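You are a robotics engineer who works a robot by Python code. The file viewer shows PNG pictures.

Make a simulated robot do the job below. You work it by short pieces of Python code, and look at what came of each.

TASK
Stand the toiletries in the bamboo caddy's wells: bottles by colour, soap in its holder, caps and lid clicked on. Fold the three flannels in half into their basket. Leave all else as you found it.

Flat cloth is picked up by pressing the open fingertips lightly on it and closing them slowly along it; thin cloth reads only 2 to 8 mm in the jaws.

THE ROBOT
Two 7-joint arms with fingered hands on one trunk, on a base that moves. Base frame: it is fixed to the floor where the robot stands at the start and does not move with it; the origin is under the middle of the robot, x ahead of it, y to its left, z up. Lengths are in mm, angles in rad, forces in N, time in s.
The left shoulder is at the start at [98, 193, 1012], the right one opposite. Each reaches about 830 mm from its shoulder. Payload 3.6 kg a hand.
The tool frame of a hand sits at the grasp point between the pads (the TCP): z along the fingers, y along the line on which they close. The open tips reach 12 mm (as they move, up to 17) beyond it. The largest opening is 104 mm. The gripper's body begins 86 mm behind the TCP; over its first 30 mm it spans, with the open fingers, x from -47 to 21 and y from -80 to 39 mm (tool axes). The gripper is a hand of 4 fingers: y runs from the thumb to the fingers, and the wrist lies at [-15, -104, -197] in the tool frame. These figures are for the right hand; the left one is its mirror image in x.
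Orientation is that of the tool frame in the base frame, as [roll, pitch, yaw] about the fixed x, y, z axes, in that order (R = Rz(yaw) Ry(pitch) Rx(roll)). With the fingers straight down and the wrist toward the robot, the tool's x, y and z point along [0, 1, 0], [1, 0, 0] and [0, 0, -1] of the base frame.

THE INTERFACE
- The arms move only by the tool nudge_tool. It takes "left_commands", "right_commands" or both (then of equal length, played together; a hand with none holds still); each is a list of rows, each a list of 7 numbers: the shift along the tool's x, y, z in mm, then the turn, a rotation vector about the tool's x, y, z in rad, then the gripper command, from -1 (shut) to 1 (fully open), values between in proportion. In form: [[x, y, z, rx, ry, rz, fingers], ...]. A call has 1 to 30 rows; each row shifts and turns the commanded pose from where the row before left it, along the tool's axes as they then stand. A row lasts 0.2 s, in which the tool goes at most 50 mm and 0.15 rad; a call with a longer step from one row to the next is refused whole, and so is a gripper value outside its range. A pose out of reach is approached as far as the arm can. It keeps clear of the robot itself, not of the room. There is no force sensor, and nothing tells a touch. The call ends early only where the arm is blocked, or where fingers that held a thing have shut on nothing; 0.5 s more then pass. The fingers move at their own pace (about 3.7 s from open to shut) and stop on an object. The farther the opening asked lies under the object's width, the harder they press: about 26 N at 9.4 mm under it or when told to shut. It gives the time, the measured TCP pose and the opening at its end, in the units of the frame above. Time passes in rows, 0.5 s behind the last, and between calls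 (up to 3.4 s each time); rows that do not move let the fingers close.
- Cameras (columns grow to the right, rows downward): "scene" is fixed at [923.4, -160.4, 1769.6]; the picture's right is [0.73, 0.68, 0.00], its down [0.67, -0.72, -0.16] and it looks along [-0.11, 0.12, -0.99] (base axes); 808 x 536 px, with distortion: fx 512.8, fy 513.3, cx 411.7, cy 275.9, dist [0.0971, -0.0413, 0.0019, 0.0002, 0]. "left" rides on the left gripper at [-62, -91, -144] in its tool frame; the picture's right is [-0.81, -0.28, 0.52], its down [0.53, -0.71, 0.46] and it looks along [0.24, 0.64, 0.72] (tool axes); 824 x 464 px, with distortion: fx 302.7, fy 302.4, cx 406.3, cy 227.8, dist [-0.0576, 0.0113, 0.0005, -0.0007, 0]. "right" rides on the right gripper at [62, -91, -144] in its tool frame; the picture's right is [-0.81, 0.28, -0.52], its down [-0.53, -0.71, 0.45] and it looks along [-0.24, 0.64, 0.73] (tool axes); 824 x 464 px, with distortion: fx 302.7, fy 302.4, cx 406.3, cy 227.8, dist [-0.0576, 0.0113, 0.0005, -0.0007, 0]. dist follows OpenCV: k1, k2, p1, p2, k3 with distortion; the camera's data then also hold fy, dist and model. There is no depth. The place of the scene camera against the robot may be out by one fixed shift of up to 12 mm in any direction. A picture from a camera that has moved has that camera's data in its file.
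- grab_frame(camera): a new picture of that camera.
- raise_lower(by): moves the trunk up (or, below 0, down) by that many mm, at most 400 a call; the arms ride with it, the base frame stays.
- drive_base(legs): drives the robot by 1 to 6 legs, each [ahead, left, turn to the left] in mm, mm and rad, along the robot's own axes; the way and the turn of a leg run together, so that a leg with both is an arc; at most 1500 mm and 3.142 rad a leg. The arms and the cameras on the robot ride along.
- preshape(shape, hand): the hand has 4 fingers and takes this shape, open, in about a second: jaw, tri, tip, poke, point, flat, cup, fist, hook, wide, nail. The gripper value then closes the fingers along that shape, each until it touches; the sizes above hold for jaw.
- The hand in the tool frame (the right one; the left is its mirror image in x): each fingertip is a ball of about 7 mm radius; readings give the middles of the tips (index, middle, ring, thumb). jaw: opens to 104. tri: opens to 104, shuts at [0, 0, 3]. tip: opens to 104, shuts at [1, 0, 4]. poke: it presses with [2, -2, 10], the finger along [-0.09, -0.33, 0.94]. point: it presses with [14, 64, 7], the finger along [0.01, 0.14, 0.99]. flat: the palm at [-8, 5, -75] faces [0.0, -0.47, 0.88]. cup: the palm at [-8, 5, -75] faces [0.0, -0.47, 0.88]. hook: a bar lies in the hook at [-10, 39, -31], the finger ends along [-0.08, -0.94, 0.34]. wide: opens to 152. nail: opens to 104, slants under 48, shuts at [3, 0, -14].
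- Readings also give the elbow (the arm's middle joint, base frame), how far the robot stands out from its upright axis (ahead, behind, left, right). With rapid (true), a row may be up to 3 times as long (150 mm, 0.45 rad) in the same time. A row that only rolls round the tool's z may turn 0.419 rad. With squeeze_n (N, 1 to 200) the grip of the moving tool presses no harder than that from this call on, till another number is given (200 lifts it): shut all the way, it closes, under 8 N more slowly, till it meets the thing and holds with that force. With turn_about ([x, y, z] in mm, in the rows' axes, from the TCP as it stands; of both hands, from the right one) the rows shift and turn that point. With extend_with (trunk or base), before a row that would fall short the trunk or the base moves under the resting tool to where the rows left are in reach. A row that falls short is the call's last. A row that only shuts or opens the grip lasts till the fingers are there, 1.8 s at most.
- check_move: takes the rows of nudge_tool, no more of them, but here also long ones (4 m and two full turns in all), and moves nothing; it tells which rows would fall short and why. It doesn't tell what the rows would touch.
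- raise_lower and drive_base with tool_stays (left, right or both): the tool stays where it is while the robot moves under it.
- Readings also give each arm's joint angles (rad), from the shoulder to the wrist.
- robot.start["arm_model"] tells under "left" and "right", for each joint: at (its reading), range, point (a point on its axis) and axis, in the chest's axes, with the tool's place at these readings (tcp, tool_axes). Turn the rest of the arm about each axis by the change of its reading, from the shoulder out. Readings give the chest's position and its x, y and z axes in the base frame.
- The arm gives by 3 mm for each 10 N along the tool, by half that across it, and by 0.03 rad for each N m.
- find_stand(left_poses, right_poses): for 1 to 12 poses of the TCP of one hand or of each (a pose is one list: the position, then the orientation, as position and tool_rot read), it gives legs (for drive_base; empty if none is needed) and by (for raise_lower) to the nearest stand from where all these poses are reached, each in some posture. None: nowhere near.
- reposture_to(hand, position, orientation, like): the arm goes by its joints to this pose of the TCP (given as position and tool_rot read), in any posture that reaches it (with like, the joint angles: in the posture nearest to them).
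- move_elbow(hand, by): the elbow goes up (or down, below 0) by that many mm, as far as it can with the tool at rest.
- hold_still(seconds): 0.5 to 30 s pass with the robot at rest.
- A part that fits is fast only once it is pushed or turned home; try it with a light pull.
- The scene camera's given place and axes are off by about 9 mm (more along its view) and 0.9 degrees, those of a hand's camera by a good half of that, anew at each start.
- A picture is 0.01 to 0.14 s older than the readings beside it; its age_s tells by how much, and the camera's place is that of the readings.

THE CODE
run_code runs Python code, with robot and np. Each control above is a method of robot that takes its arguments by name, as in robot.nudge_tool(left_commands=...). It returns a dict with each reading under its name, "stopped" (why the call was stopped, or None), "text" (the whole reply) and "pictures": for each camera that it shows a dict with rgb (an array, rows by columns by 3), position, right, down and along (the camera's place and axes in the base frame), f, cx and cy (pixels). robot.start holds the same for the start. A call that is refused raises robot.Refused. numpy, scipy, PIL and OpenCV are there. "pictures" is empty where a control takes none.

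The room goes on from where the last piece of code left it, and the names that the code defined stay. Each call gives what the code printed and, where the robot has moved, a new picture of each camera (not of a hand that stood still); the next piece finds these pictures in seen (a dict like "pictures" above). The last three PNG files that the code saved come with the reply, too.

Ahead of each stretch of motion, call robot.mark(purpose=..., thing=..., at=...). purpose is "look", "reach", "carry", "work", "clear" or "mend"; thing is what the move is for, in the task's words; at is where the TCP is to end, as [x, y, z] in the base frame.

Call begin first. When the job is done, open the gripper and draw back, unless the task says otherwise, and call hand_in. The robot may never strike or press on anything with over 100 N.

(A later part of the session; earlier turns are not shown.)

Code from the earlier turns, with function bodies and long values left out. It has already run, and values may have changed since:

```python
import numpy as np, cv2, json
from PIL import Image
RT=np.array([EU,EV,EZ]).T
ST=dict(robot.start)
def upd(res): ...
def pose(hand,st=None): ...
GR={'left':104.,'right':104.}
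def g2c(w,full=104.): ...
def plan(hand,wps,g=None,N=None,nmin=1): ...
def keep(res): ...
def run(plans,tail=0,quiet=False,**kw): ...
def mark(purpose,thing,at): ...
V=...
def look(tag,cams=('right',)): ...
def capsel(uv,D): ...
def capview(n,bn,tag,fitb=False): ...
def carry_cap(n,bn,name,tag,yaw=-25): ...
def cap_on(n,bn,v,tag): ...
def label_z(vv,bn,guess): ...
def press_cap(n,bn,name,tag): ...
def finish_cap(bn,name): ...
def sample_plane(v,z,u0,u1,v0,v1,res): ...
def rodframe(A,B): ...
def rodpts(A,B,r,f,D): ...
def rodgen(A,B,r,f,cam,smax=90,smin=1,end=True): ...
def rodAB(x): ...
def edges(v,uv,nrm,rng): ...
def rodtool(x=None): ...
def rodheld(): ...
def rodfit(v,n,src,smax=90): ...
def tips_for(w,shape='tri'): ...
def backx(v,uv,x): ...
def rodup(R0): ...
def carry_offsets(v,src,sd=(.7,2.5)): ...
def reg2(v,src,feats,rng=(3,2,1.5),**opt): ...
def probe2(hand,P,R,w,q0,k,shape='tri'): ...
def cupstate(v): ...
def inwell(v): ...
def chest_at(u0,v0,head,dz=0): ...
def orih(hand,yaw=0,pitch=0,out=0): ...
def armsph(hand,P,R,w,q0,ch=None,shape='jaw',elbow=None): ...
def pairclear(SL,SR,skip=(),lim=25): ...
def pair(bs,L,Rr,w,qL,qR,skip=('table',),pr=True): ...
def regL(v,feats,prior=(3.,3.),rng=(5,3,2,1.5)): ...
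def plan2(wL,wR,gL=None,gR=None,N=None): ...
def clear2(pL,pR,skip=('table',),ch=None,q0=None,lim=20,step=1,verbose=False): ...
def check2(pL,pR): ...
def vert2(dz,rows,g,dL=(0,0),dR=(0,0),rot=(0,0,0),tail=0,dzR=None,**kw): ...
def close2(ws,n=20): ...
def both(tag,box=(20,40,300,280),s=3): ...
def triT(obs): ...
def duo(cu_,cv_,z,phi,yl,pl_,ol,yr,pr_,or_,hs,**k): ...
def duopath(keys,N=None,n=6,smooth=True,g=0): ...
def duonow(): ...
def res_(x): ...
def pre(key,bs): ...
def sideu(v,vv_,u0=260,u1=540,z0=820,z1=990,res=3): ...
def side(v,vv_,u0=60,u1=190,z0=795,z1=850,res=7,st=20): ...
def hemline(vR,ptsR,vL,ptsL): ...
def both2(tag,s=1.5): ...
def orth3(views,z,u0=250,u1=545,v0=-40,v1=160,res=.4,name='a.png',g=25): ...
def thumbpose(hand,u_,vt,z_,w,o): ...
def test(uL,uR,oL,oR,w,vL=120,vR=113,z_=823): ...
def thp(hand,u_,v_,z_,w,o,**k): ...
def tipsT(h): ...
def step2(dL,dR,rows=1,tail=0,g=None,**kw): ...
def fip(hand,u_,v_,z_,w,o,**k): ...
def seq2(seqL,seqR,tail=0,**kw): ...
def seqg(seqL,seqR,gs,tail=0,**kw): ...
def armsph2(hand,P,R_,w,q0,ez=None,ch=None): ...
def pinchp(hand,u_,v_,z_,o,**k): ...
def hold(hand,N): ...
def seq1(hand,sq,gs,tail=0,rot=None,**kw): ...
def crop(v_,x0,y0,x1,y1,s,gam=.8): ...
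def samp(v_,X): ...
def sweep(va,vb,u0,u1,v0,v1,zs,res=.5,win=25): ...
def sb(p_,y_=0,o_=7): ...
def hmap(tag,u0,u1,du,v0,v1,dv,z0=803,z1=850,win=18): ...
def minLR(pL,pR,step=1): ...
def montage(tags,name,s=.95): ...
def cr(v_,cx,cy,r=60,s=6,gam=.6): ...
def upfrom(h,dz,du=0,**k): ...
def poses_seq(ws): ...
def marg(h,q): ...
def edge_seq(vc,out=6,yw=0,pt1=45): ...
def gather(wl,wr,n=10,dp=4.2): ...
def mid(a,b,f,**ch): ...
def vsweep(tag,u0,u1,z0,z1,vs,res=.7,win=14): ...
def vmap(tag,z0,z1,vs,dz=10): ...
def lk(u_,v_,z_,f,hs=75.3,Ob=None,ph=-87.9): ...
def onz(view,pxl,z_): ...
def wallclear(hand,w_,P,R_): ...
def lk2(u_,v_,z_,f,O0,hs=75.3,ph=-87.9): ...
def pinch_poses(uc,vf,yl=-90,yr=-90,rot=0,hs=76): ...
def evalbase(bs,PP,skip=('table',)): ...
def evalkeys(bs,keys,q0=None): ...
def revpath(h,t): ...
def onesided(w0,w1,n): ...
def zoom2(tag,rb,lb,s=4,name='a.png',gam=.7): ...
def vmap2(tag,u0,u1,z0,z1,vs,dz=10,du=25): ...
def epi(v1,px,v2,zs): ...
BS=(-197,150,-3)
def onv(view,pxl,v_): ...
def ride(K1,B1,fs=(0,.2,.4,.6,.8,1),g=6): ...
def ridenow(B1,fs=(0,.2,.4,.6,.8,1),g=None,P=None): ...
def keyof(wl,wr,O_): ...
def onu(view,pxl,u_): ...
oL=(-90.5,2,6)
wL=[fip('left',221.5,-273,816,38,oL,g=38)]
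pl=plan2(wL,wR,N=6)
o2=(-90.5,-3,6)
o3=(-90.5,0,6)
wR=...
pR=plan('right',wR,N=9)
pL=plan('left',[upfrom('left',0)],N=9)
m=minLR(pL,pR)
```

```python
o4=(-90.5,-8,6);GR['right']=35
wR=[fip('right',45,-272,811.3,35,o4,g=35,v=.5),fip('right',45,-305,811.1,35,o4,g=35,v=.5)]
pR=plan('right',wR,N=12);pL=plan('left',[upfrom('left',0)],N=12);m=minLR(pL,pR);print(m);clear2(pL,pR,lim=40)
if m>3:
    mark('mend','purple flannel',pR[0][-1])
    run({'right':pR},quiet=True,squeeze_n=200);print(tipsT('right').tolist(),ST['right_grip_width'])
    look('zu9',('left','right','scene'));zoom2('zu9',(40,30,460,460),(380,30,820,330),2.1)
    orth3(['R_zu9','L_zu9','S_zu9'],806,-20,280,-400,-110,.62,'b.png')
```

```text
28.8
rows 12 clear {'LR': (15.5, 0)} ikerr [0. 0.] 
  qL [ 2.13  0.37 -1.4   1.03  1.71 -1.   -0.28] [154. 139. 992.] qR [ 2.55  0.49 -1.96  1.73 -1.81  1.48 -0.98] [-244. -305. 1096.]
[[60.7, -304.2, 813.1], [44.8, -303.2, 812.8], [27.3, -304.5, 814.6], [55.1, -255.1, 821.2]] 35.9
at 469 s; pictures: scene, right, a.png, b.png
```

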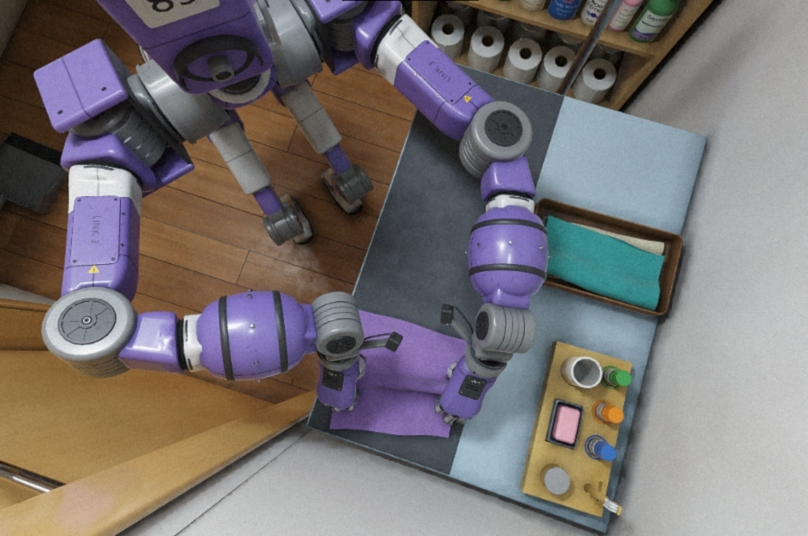

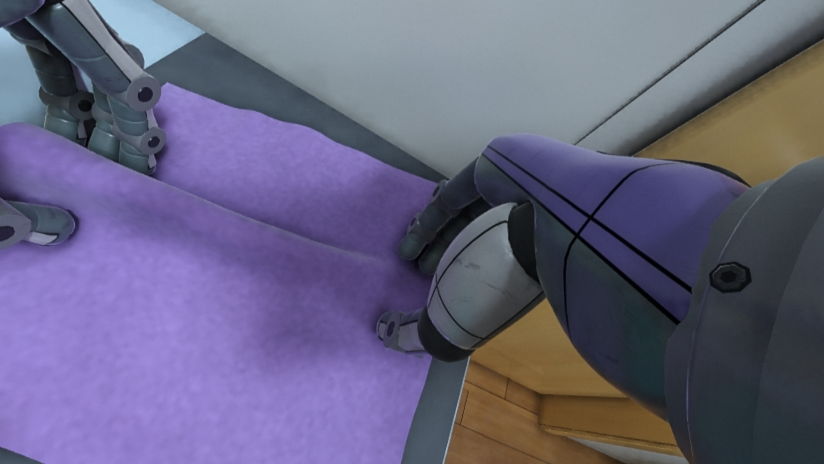

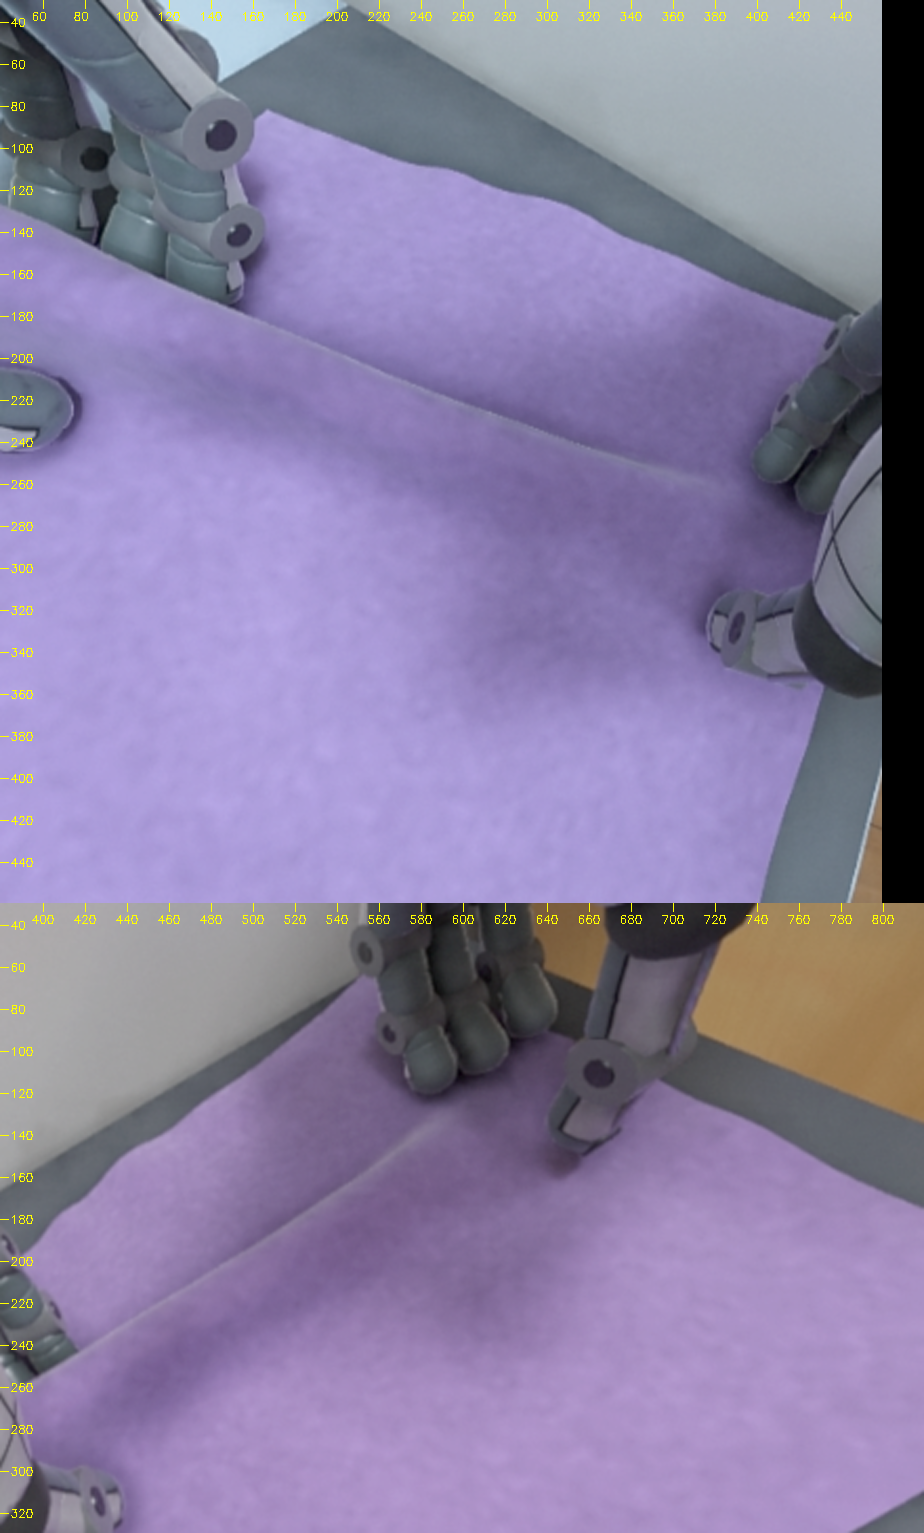

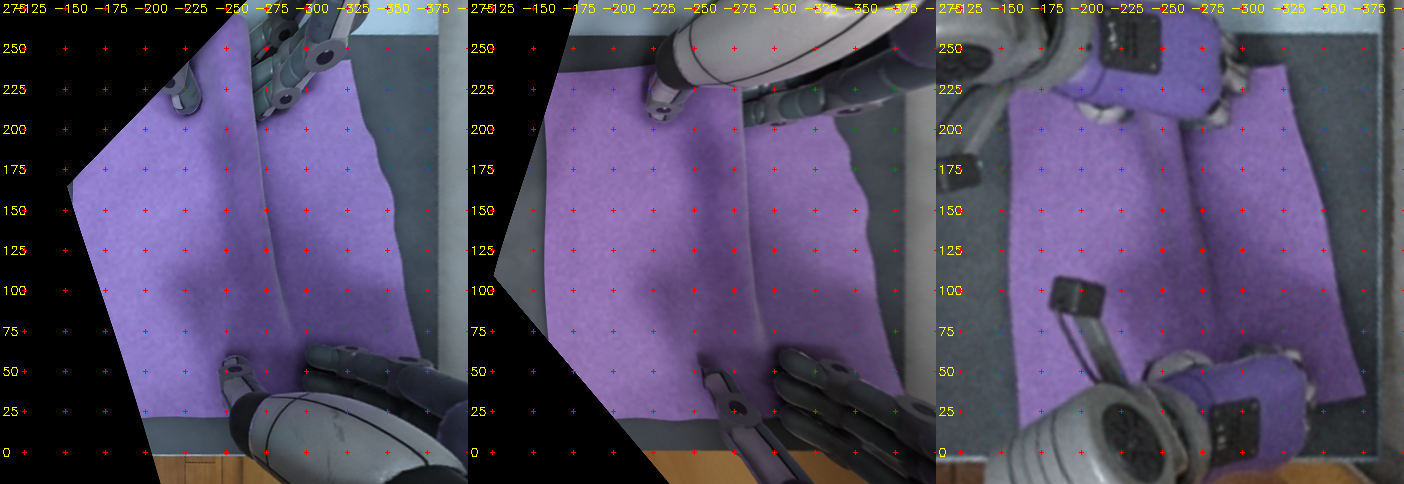

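```python
def rpush(ds,du=0,dz=0,h='right'):
    p_,R_=pose(h);n=len(ds);rows=[[*map(float,(RT@np.array([du/n,d,dz/n]))@R_),0,0,0,g2c(GR[h])] for d in ds]
    res=upd(robot.nudge_tool(**{h+'_commands':rows}));keep(res);print(tipsT(h).tolist(),ST[h+'_grip_width'],res['stopped'])
mark('work','purple flannel',pose('right')[0]+RT@np.array([0,38,0]))
rpush((2,4,4,4,2))
look('zt1',('left','right','scene'));zoom2('zt1',(40,30,460,460),(380,30,820,330),2.1)
```

```text
[[61.4, -290.5, 813.7], [44.9, -293.4, 812.3], [27.3, -291.7, 815.0], [55.2, -242.4, 821.4]] 36.7 None
at 471 s; pictures: scene, right, a.png
```

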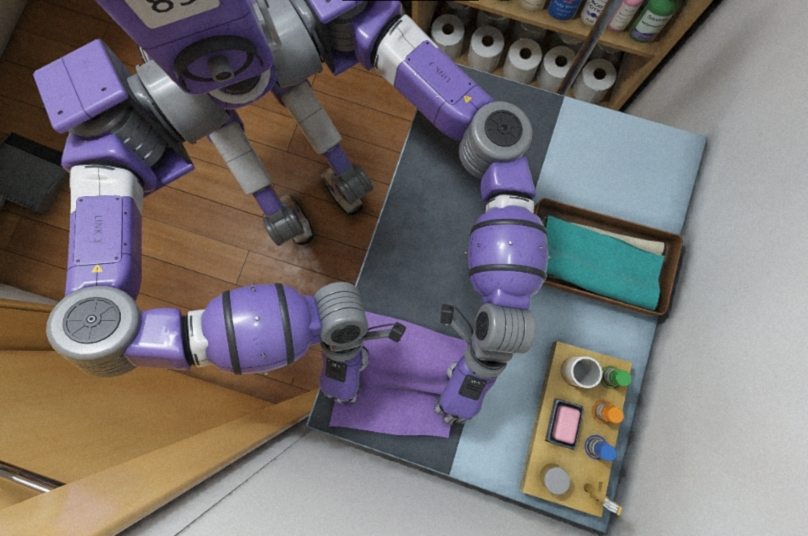

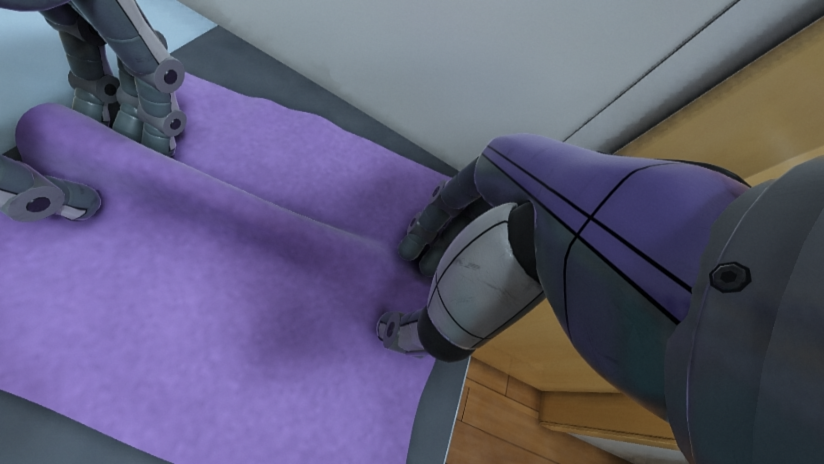

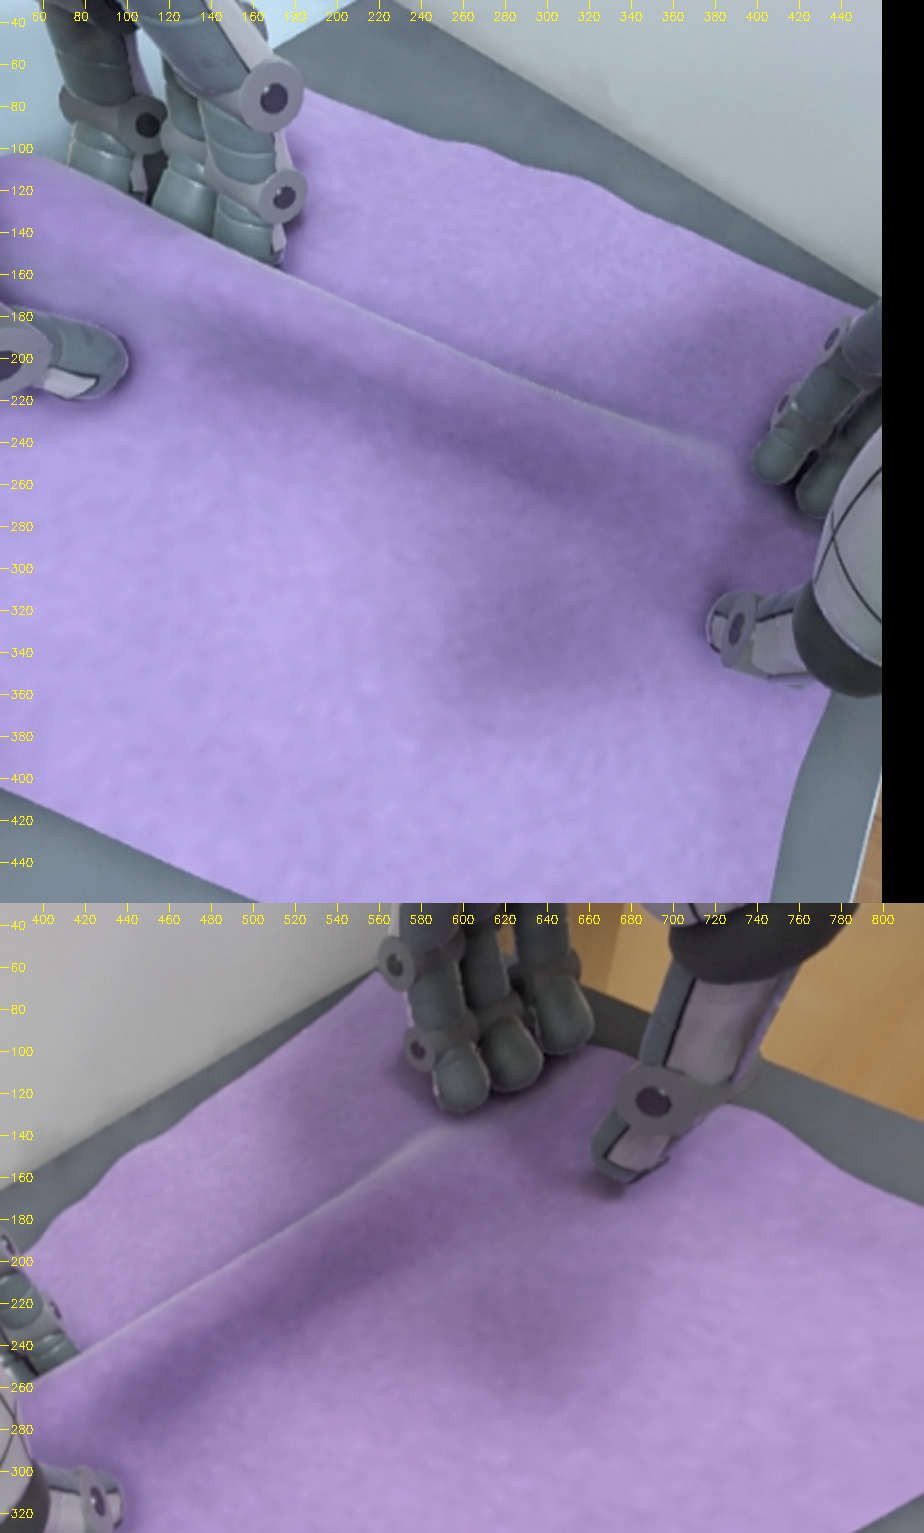

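```python
orth3(['L_zu9','L_zt1','S_zt1'],806,-10,150,-400,-180,.4,'b.png')
for t in ('zu9','zt1'):
    pass
for px in [(660,98),(672,98),(682,101),(722,126),(735,127),(750,135),(770,150),(800,166)]: print(px,onu('L_zt1',px,22))
```

```text
(660, 98) [  22.  -286.9  807.3]
(672, 98) [  22.  -278.9  811.1]
(682, 101) [  22.  -272.3  812.1]
(722, 126) [  22.  -246.7  808.6]
(735, 127) [  22.  -240.7  811.6]
(750, 135) [  22.  -232.9  811.1]
(770, 150) [  22.  -222.3  808.2]
(800, 166) [  22.  -209.3  807.4]
at 471 s; pictures: b.png
```

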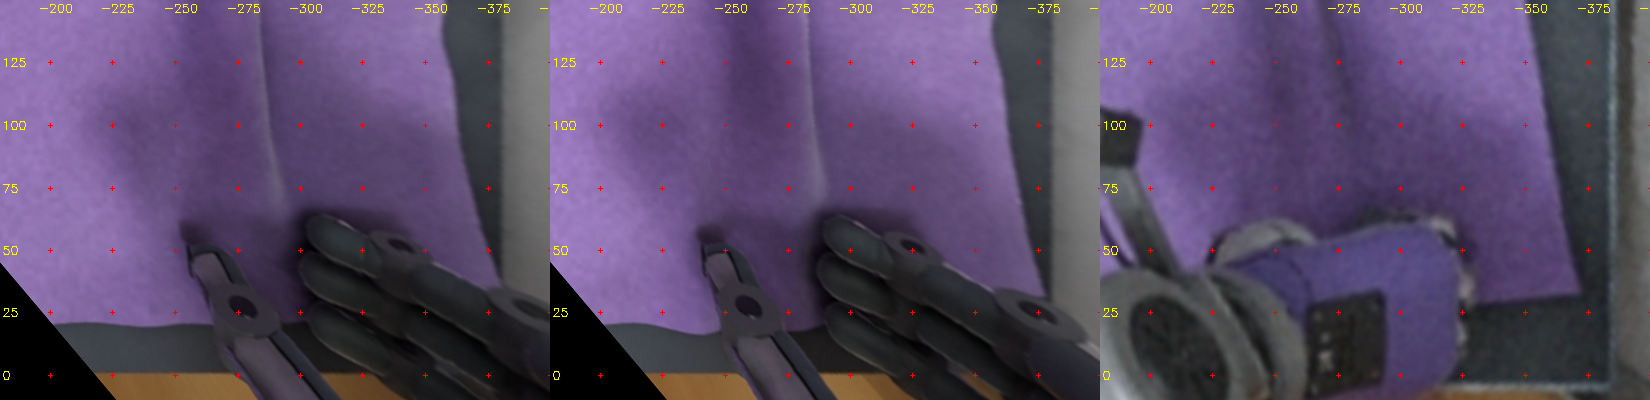

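```python
o5=(-90.5,2.8,6);GR['right']=36
wR=[fip('right',45,-294,818,36,(-90.5,-7,6),g=38),fip('right',45,-308,818,54,(-90.5,0,6),g=54),fip('right',45,-310,815.5,55,o5,g=55),fip('right',45,-310,810.8,55,o5,g=55,v=.4)]
pR=plan('right',wR,N=10);pL=plan('left',[upfrom('left',0)],N=10);m=minLR(pL,pR);print(m,pR[2].round())
if m>3:
    mark('mend','purple flannel',pR[0][-1])
    res=run({'right':pR},quiet=True,squeeze_n=200);print(tipsT('right').tolist(),ST['right_grip_width'])
    look('zt2',('left','right','scene'))
    if not res['stopped']:
        p_,R_=pose('right');rows=[[*map(float,(RT@np.array([0,d,0.]))@R_),0,0,0,g2c(g_)] for d,g_ in ((2,51),(2.2,47),(2.2,43),(2.2,39),(2,35))]
        mark('work','purple flannel',pose('right')[0]+RT@np.array([0,20,0]))
        res=upd(robot.nudge_tool(right_commands=rows));keep(res);GR['right']=35;print(tipsT('right').tolist(),ST['right_grip_width'],res['stopped'])
        look('zt3',('left','right','scene'));zoom2('zt3',(40,30,460,460),(380,30,820,330),2.1)
    Image.fromarray(cv2.resize(V['L_zt2'][1]['rgb'][30:260,520:824],None,fx=3,fy=3,interpolation=cv2.INTER_CUBIC)).save('b.png')
```

```text
20.8 [36. 44. 55. 55. 55. 55. 55. 55. 55. 55. 55.]
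[[62.2, -306.5, 814.9], [45.3, -305.9, 813.1], [27.8, -307.5, 815.1], [56.2, -237.6, 812.5]] 54.6
[[61.7, -286.7, 813.2], [45.0, -286.8, 811.7], [27.7, -287.3, 814.5], [58.0, -244.9, 813.5]] 30.9 None
at 475 s; pictures: scene, right, a.png, b.png
```

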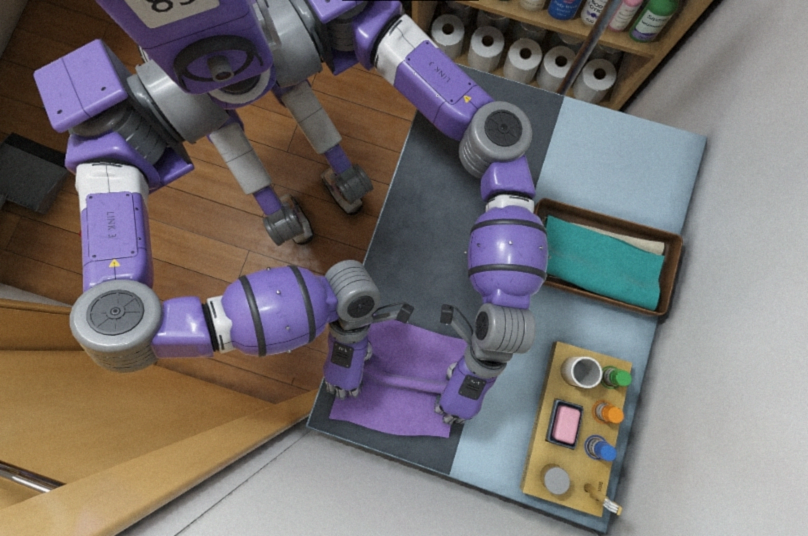

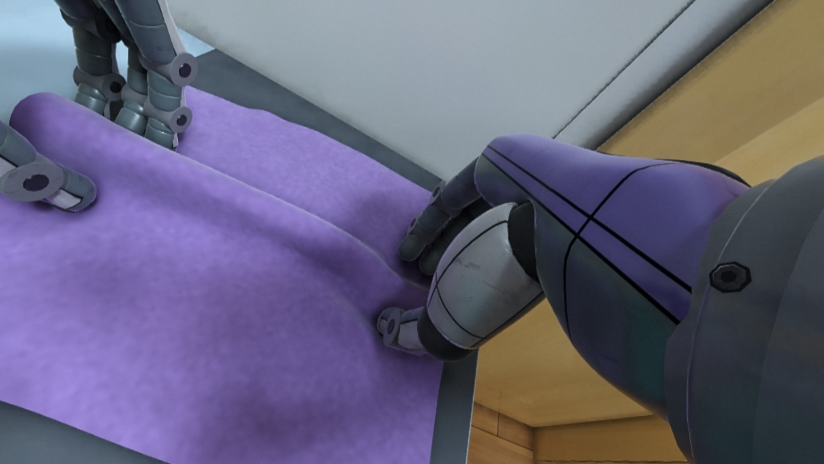

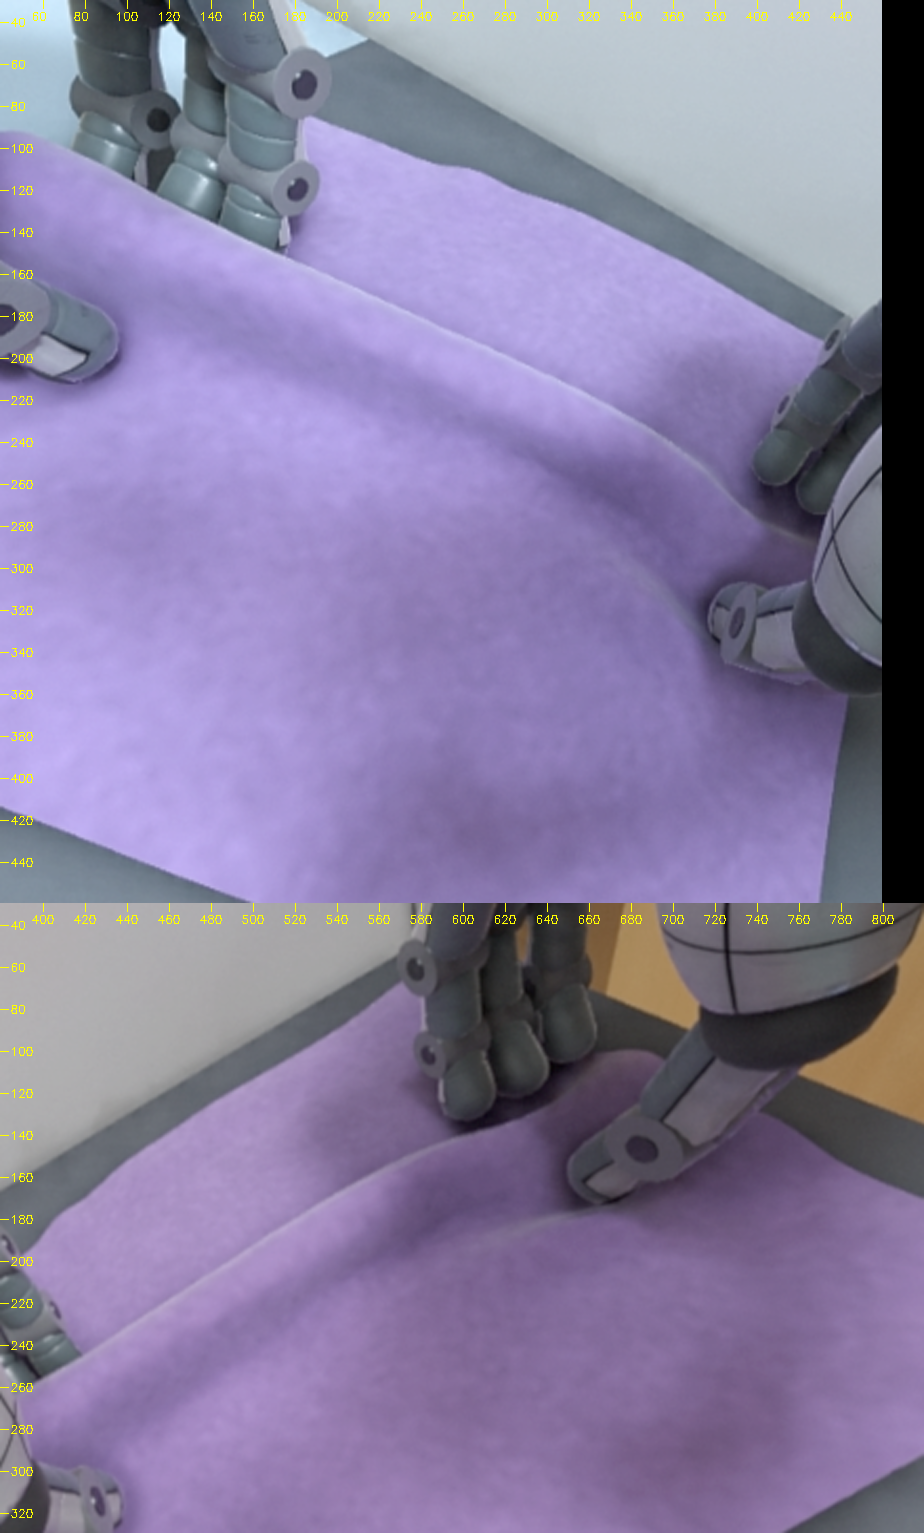

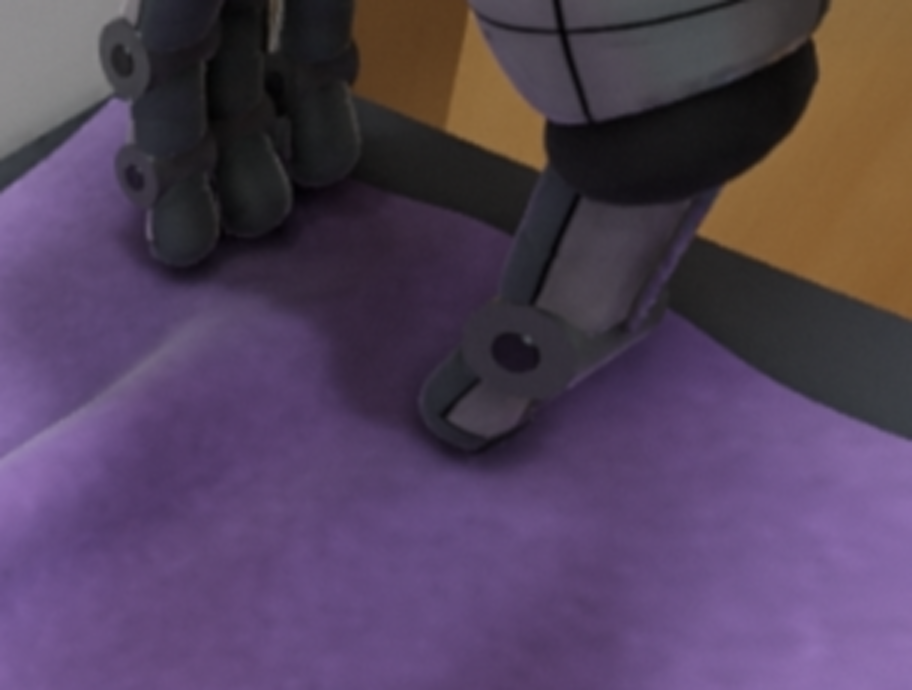

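```python
GR['left']=28;GR['right']=31
mark('reach','purple flannel',pose('right')[0]+RT@np.array([0,10,1]))
sL=[(0,0,0)]*7;sR=[(0,2.5,0),(0,2.5,.3),(0,2.5,.5),(0,2,.5),(0,0,0),(0,0,0),(0,0,0)]
seqg(sL,sR,{'left':[26,24,20,16,10,0,0],'right':[27,23,19,15,10,0,0]},tail=2,squeeze_n=20)
print(tipsT('left').tolist(),tipsT('right').tolist(),duonow())
look('zt4',('left','right','scene'));zoom2('zt4',(40,30,460,460),(380,30,820,330),2.1)
orth3(['R_zt4','L_zt4','S_zt4'],806,-20,280,-400,-110,.62,'b.png')
```

```text
left asked [0 0 0] went [ 0.  -0.1 -0.2] tips [[222.4, -256.6, 816.3], [209.2, -242.2, 819.3]] w 7.5 None
right asked [0.  9.5 1.3] went [0.1 9.8 0.9] tips [[45.2, -262.7, 813.7], [57.8, -251.2, 817.4]] w 6.1 None
[[204.0, -257.7, 816.9], [222.4, -256.6, 816.3], [237.6, -253.6, 817.6], [209.2, -242.2, 819.3]] [[62.4, -265.6, 814.2], [45.2, -262.7, 813.7], [27.9, -258.9, 814.2], [57.8, -251.2, 817.4]] (array([ 133.73, -253.83,  815.62]), np.float64(-87.16326595469647), np.float64(77.42656747596133))
at 478 s; pictures: scene, right, left, a.png, b.png
```

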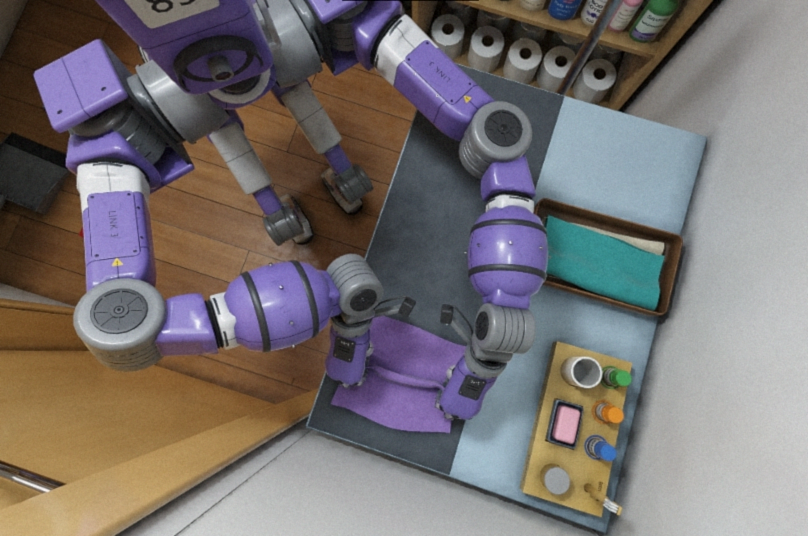

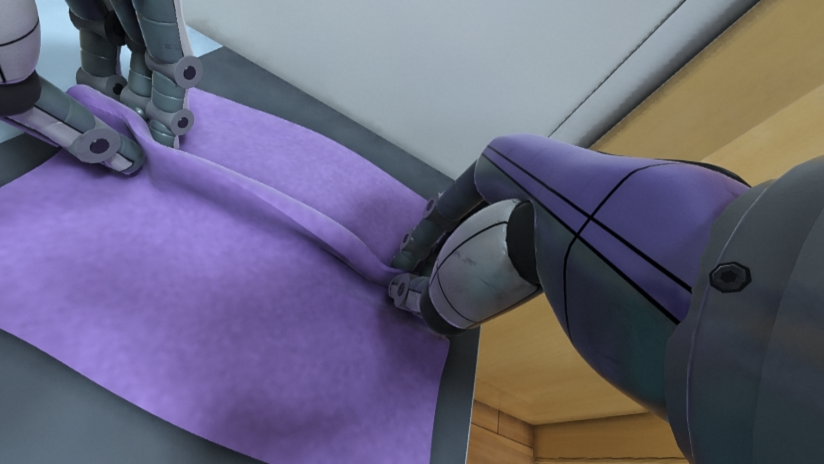

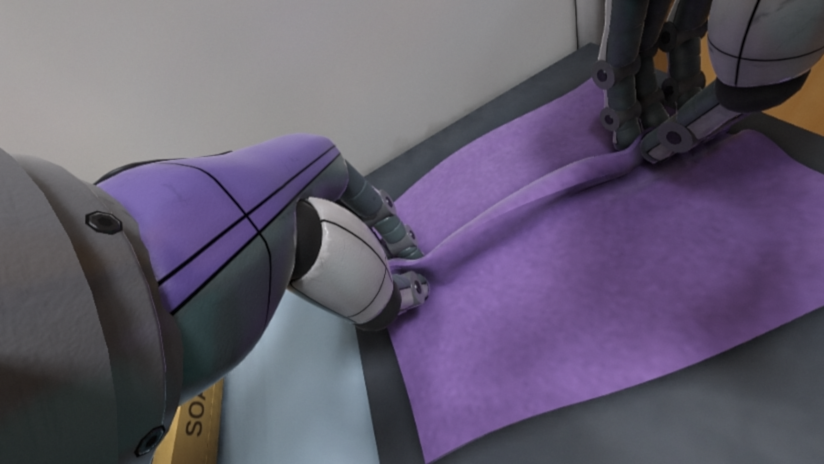

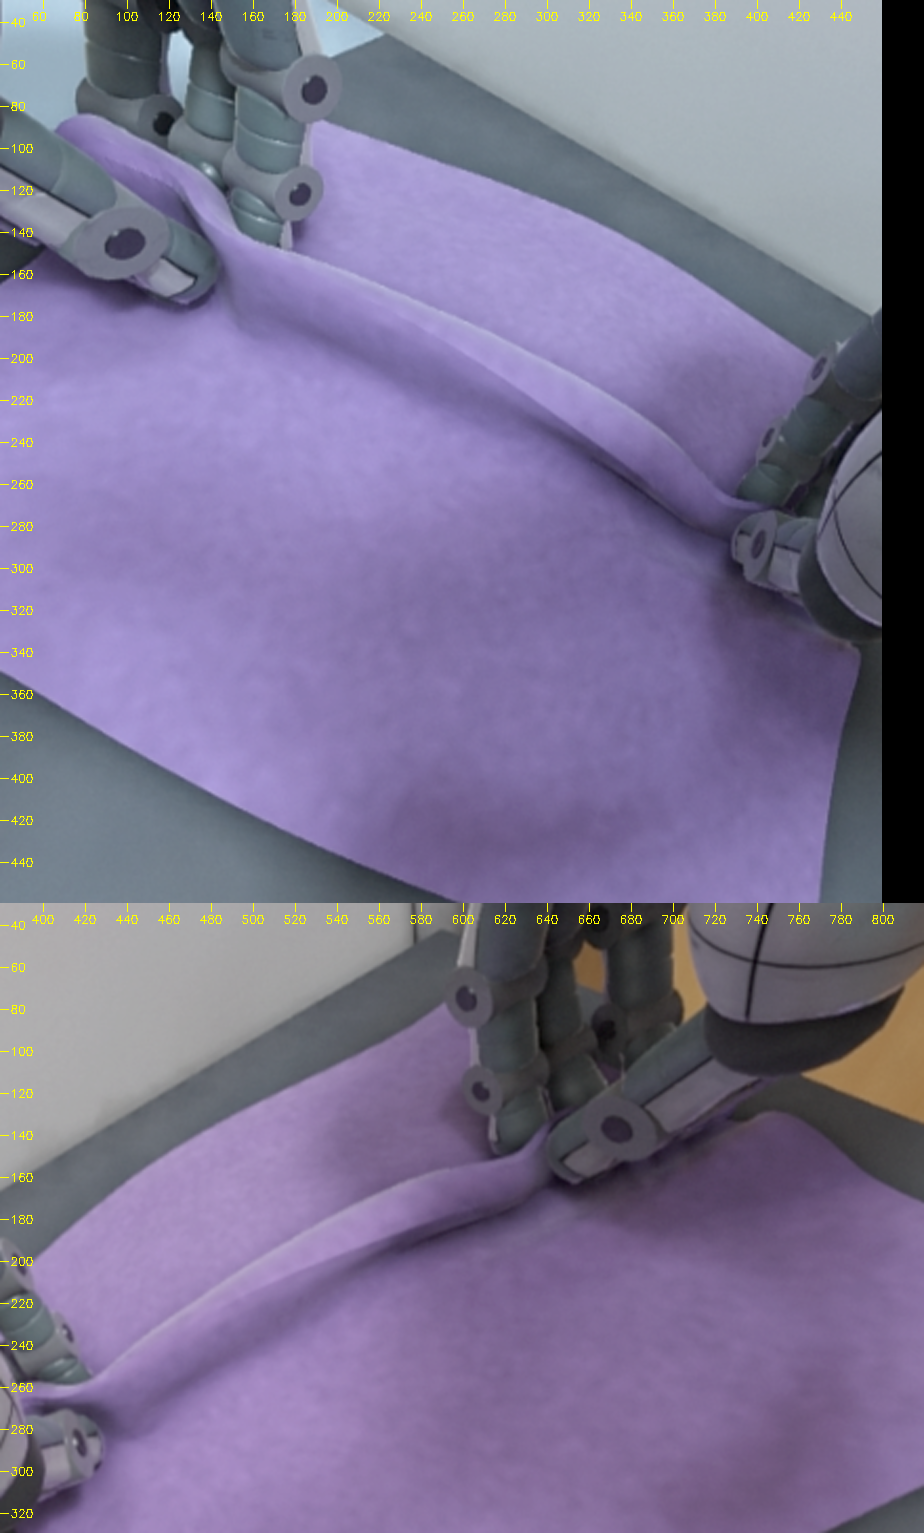

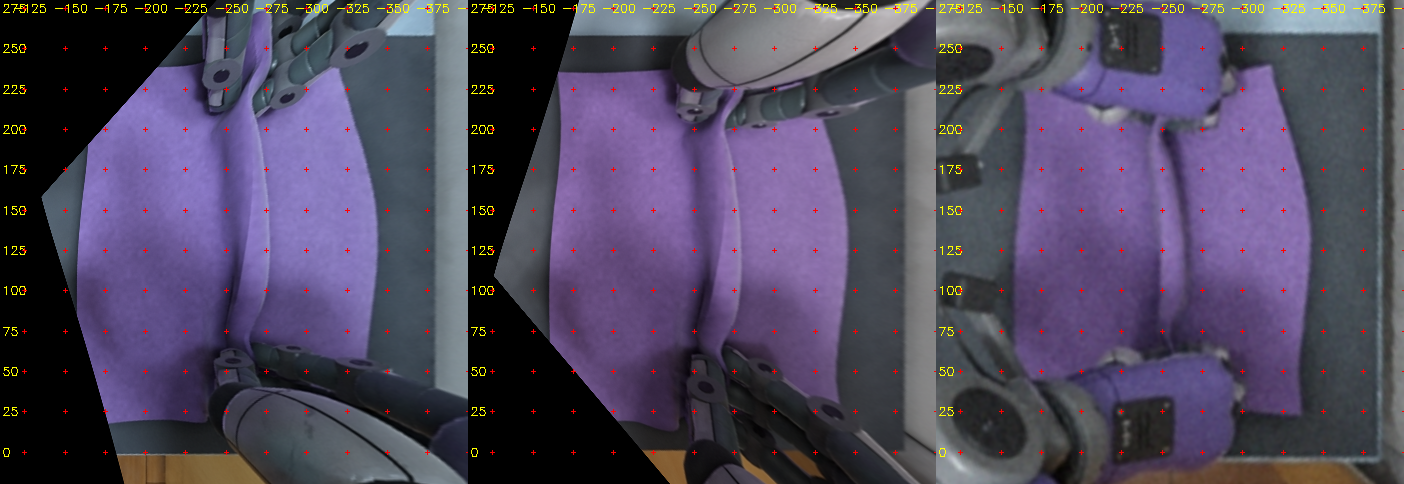

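```python
mark('carry','purple flannel',pose('right')[0]+[0,0,160])
sq=[(0,0,z_) for z_ in (3,5,6,7,7,6)]
seqg(sq,sq,[0]*len(sq),squeeze_n=20)
look('zt5',('left','right','scene'));zoom2('zt5',(40,30,460,460),(380,30,820,400),2.0)
```

```text
left asked [ 0  0 34] went [-0.2 -0.1 34. ] tips [[222.2, -256.8, 850.3], [210.6, -242.0, 853.7]] w 7.0 None
right asked [ 0  0 34] went [-0.6  1.6 31.9] tips [[45.1, -259.4, 844.4], [57.2, -249.6, 849.3]] w 5.6 None
at 480 s; pictures: scene, right, left, a.png
```

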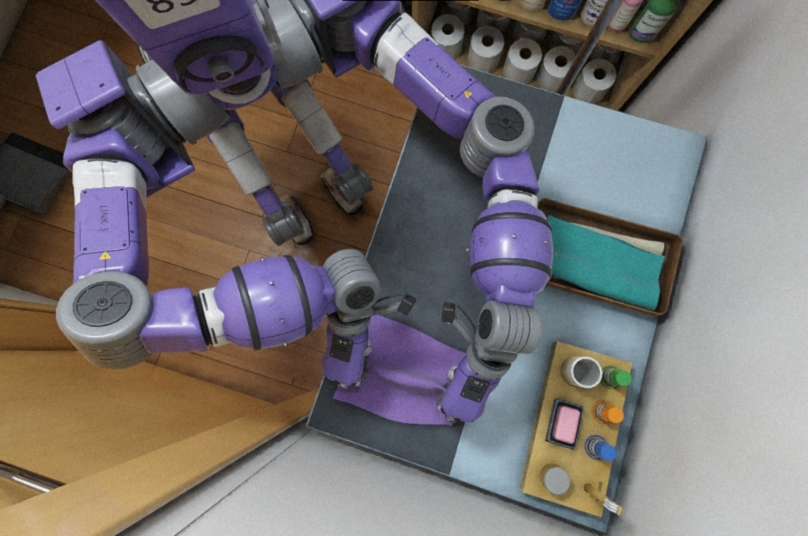

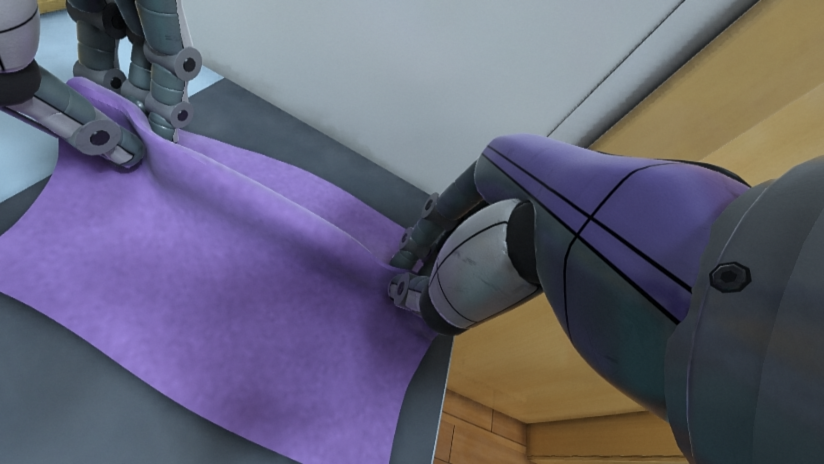

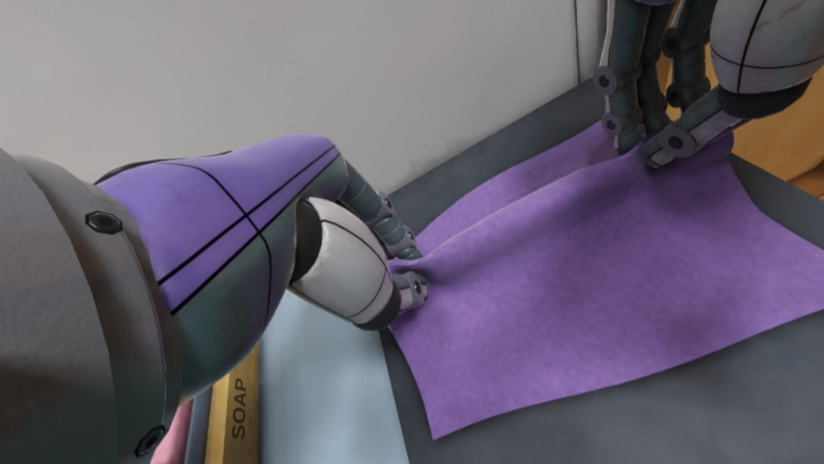

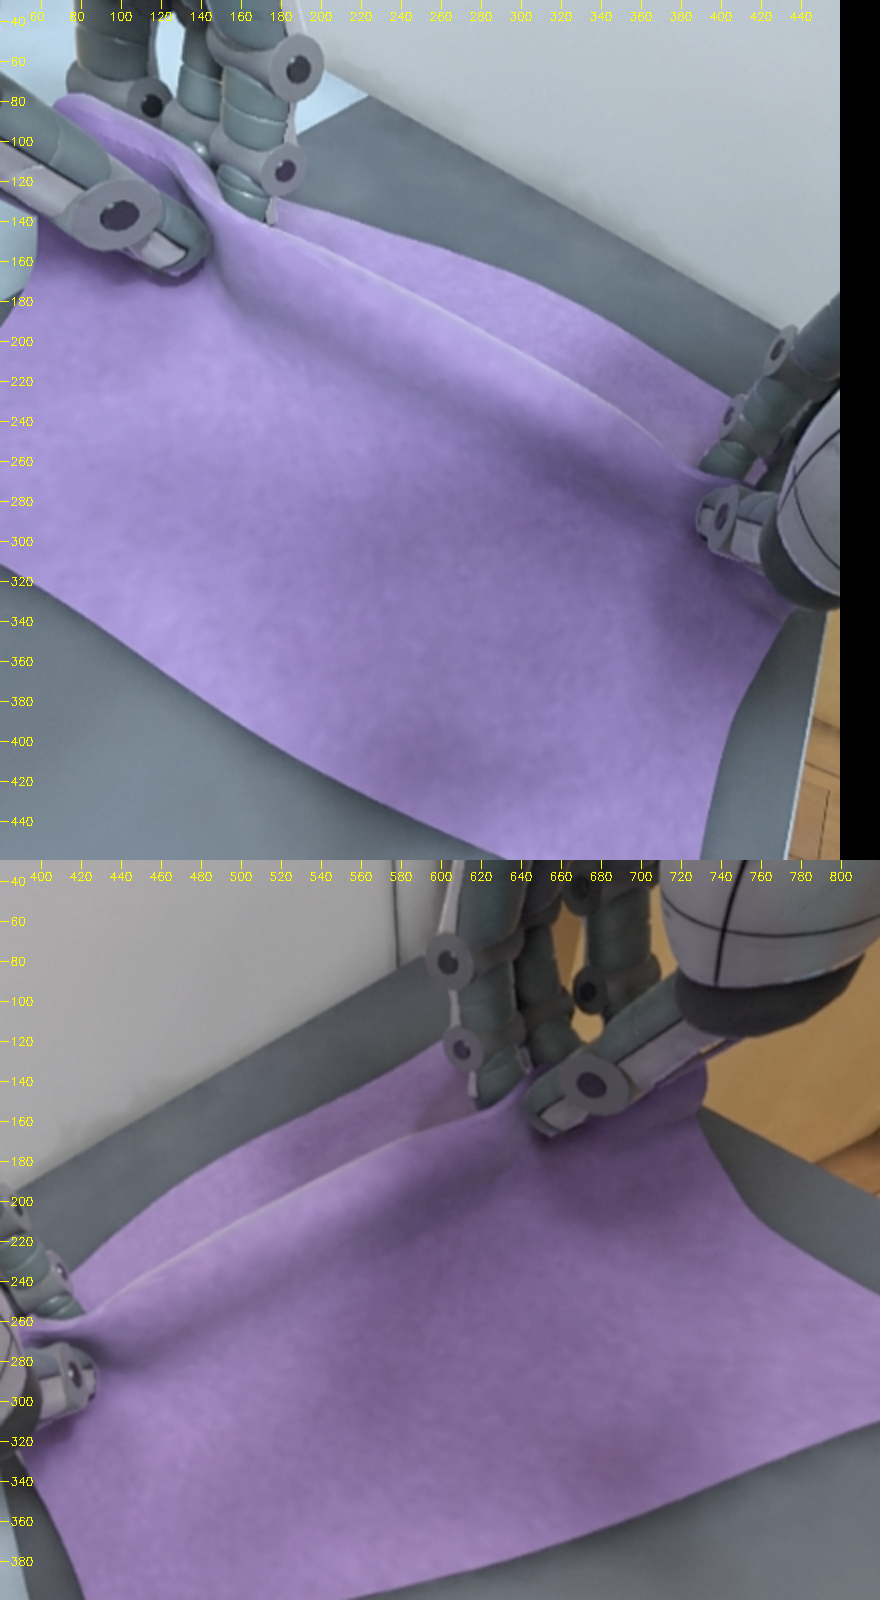

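```python
for O_ in ([-89,5,-3,-88,-8,10],[-89,8,-3,-88,-5,10],[-89,11,-3,-88,-2,10],[-89,14,-3,-88,0,10],[-89,11,-3,-88,-4,10],[-89,8,-2,-88,-2,10]):
    print(O_)
    for c_,z_ in ((0,970),(0,950),(35,925),(85,866)):
        print('  ',c_,z_,evalkeys(BS,[(402,c_,z_,-88,*O_,76.8)])[:4])
```

```text
[-89, 5, -3, -88, -8, 10]
   0 970 (np.float64(20.1), 0.07, {'LR': 5.4, 'Lback': 19.7, 'door': 141.0}, (array([ 195.,  233., 1087.]), array([ 130., -178., 1166.])))
   0 950 (np.float64(16.6), 0.1, {'LR': 4.8, 'Lback': 19.7, 'door': 139.0}, (array([ 197.,  232., 1077.]), array([ 133., -180., 1158.])))
   35 925 (np.float64(4.0), 0.13, {'LR': -0.6, 'Lback': 15.2, 'door': 166.0}, (array([ 204.,  248., 1066.]), array([ 150., -153., 1151.])))
   85 866 (np.float64(0.0), 0.2, {'LR': 13.7, 'Lback': 10.5, 'Lmop': 45.0, 'RbN': 25.1, 'LbF': 23.5, 'LbL': 29.7, 'RbL': 31.4, 'door': 210.0}, (array([ 222.,  335., 1019.]), array([ 176., -109., 1124.])))
[-89, 8, -3, -88, -5, 10]
   0 970 (np.float64(16.4), 0.04, {'LR': 4.8, 'Lback': 19.6, 'door': 150.0}, (array([ 197.,  237., 1084.]), array([ 133., -169., 1169.])))
   0 950 (np.float64(13.0), 0.07, {'LR': 4.2, 'Lback': 19.6, 'door': 148.0}, (array([ 199.,  237., 1074.]), array([ 136., -171., 1161.])))
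   35 925 (np.float64(1.1), 0.1, {'LR': -2.5, 'Lback': 11.5, 'door': 176.0}, (array([ 206.,  252., 1063.]), array([ 153., -143., 1153.])))
   85 866 (np.float64(0.0), 0.17, {'LR': 14.1, 'Lback': 10.3, 'Lmop': 36.4, 'RbN': 25.3, 'LbF': 23.8, 'LbL': 29.4, 'RbL': 30.9, 'door': 221.0}, (array([ 222.,  345., 1013.]), array([ 178.,  -98., 1126.])))
[-89, 11, -3, -88, -2, 10]
   0 970 (np.float64(12.9), 0.02, {'LR': 3.4, 'Lback': 19.5, 'door': 160.0}, (array([ 199.,  241., 1081.]), array([ 135., -159., 1172.])))
   0 950 (np.float64(9.7), 0.05, {'LR': 1.7, 'Lback': 19.5, 'door': 158.0}, (array([ 201.,  241., 1071.]), array([ 140., -161., 1164.])))
   35 925 (np.float64(0.0), 0.07, {'LR': 6.9, 'Lback': 10.1, 'door': 187.0}, (array([ 214.,  280., 1052.]), array([ 156., -132., 1155.])))
   85 866 (np.float64(0.0), 0.14, {'LR': 14.2, 'Lback': 10.1, 'Lmop': 29.2, 'RbN': 25.5, 'LbF': 24.1, 'LbL': 29.1, 'RbL': 30.4, 'door': 233.0}, (array([ 222.,  353., 1006.]), array([ 179.,  -86., 1126.])))
[-89, 14, -3, -88, 0, 10]
   0 970 (np.float64(9.6), 0.0, {'LR': 4.4, 'Lback': 19.4, 'door': 166.0}, (array([ 201.,  245., 1077.]), array([ 137., -153., 1174.])))
   0 950 (np.float64(6.6), 0.03, {'LR': 2.7, 'Lback': 17.5, 'door': 165.0}, (array([ 203.,  245., 1067.]), array([ 141., -154., 1166.])))
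   35 925 (np.float64(0.0), 0.05, {'LR': 14.3, 'Lback': 9.8, 'door': 194.0}, (array([ 218.,  297., 1042.]), array([ 157., -125., 1156.])))
   85 866 (np.float64(0.0), 0.12, {'LR': 16.7, 'Lback': 9.8, 'Lmop': 23.2, 'RbN': 25.6, 'LbF': 24.5, 'LbL': 28.9, 'RbL': 30.2, 'door': 241.0}, (array([221., 360., 999.]), array([ 180.,  -78., 1126.])))
[-89, 11, -3, -88, -4, 10]
   0 970 (np.float64(12.9), 0.03, {'LR': 10.5, 'Lback': 19.5, 'door': 153.0}, (array([ 199.,  241., 1081.]), array([ 134., -166., 1170.])))
   0 950 (np.float64(9.7), 0.06, {'LR': 8.7, 'Lback': 19.5, 'door': 152.0}, (array([ 201.,  241., 1071.]), array([ 138., -167., 1162.])))
   35 925 (np.float64(0.0), 0.09, {'LR': 13.6, 'Lback': 10.1, 'door': 180.0}, (array([ 214.,  280., 1052.]), array([ 154., -139., 1154.])))
   85 866 (np.float64(0.0), 0.16, {'LR': 19.6, 'Lback': 10.1, 'Lmop': 29.2, 'RbN': 25.4, 'LbF': 24.1, 'LbL': 29.1, 'RbL': 30.8, 'door': 225.0}, (array([ 222.,  353., 1006.]), array([ 178.,  -94., 1126.])))
[-89, 8, -2, -88, -2, 10]
   0 970 (np.float64(18.7), 0.02, {'LR': -3.6, 'Lback': 17.3, 'door': 160.0}, (array([ 197.,  238., 1084.]), array([ 135., -159., 1172.])))
   0 950 (np.float64(15.4), 0.05, {'LR': -5.4, 'Lback': 17.3, 'door': 158.0}, (array([ 199.,  237., 1074.]), array([ 140., -161., 1164.])))
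   35 925 (np.float64(3.5), 0.07, {'LR': -11.5, 'Lback': 11.2, 'door': 187.0}, (array([ 206.,  253., 1062.]), array([ 156., -132., 1155.])))
   85 866 (np.float64(0.0), 0.14, {'LR': 4.9, 'Lback': 7.1, 'Lmop': 42.2, 'RbN': 25.5, 'LbF': 23.3, 'LbL': 29.4, 'RbL': 30.4, 'door': 233.0}, (array([ 222.,  338., 1014.]), array([ 179.,  -86., 1126.])))
at 480 s; pictures: none, as the robot has not moved
```

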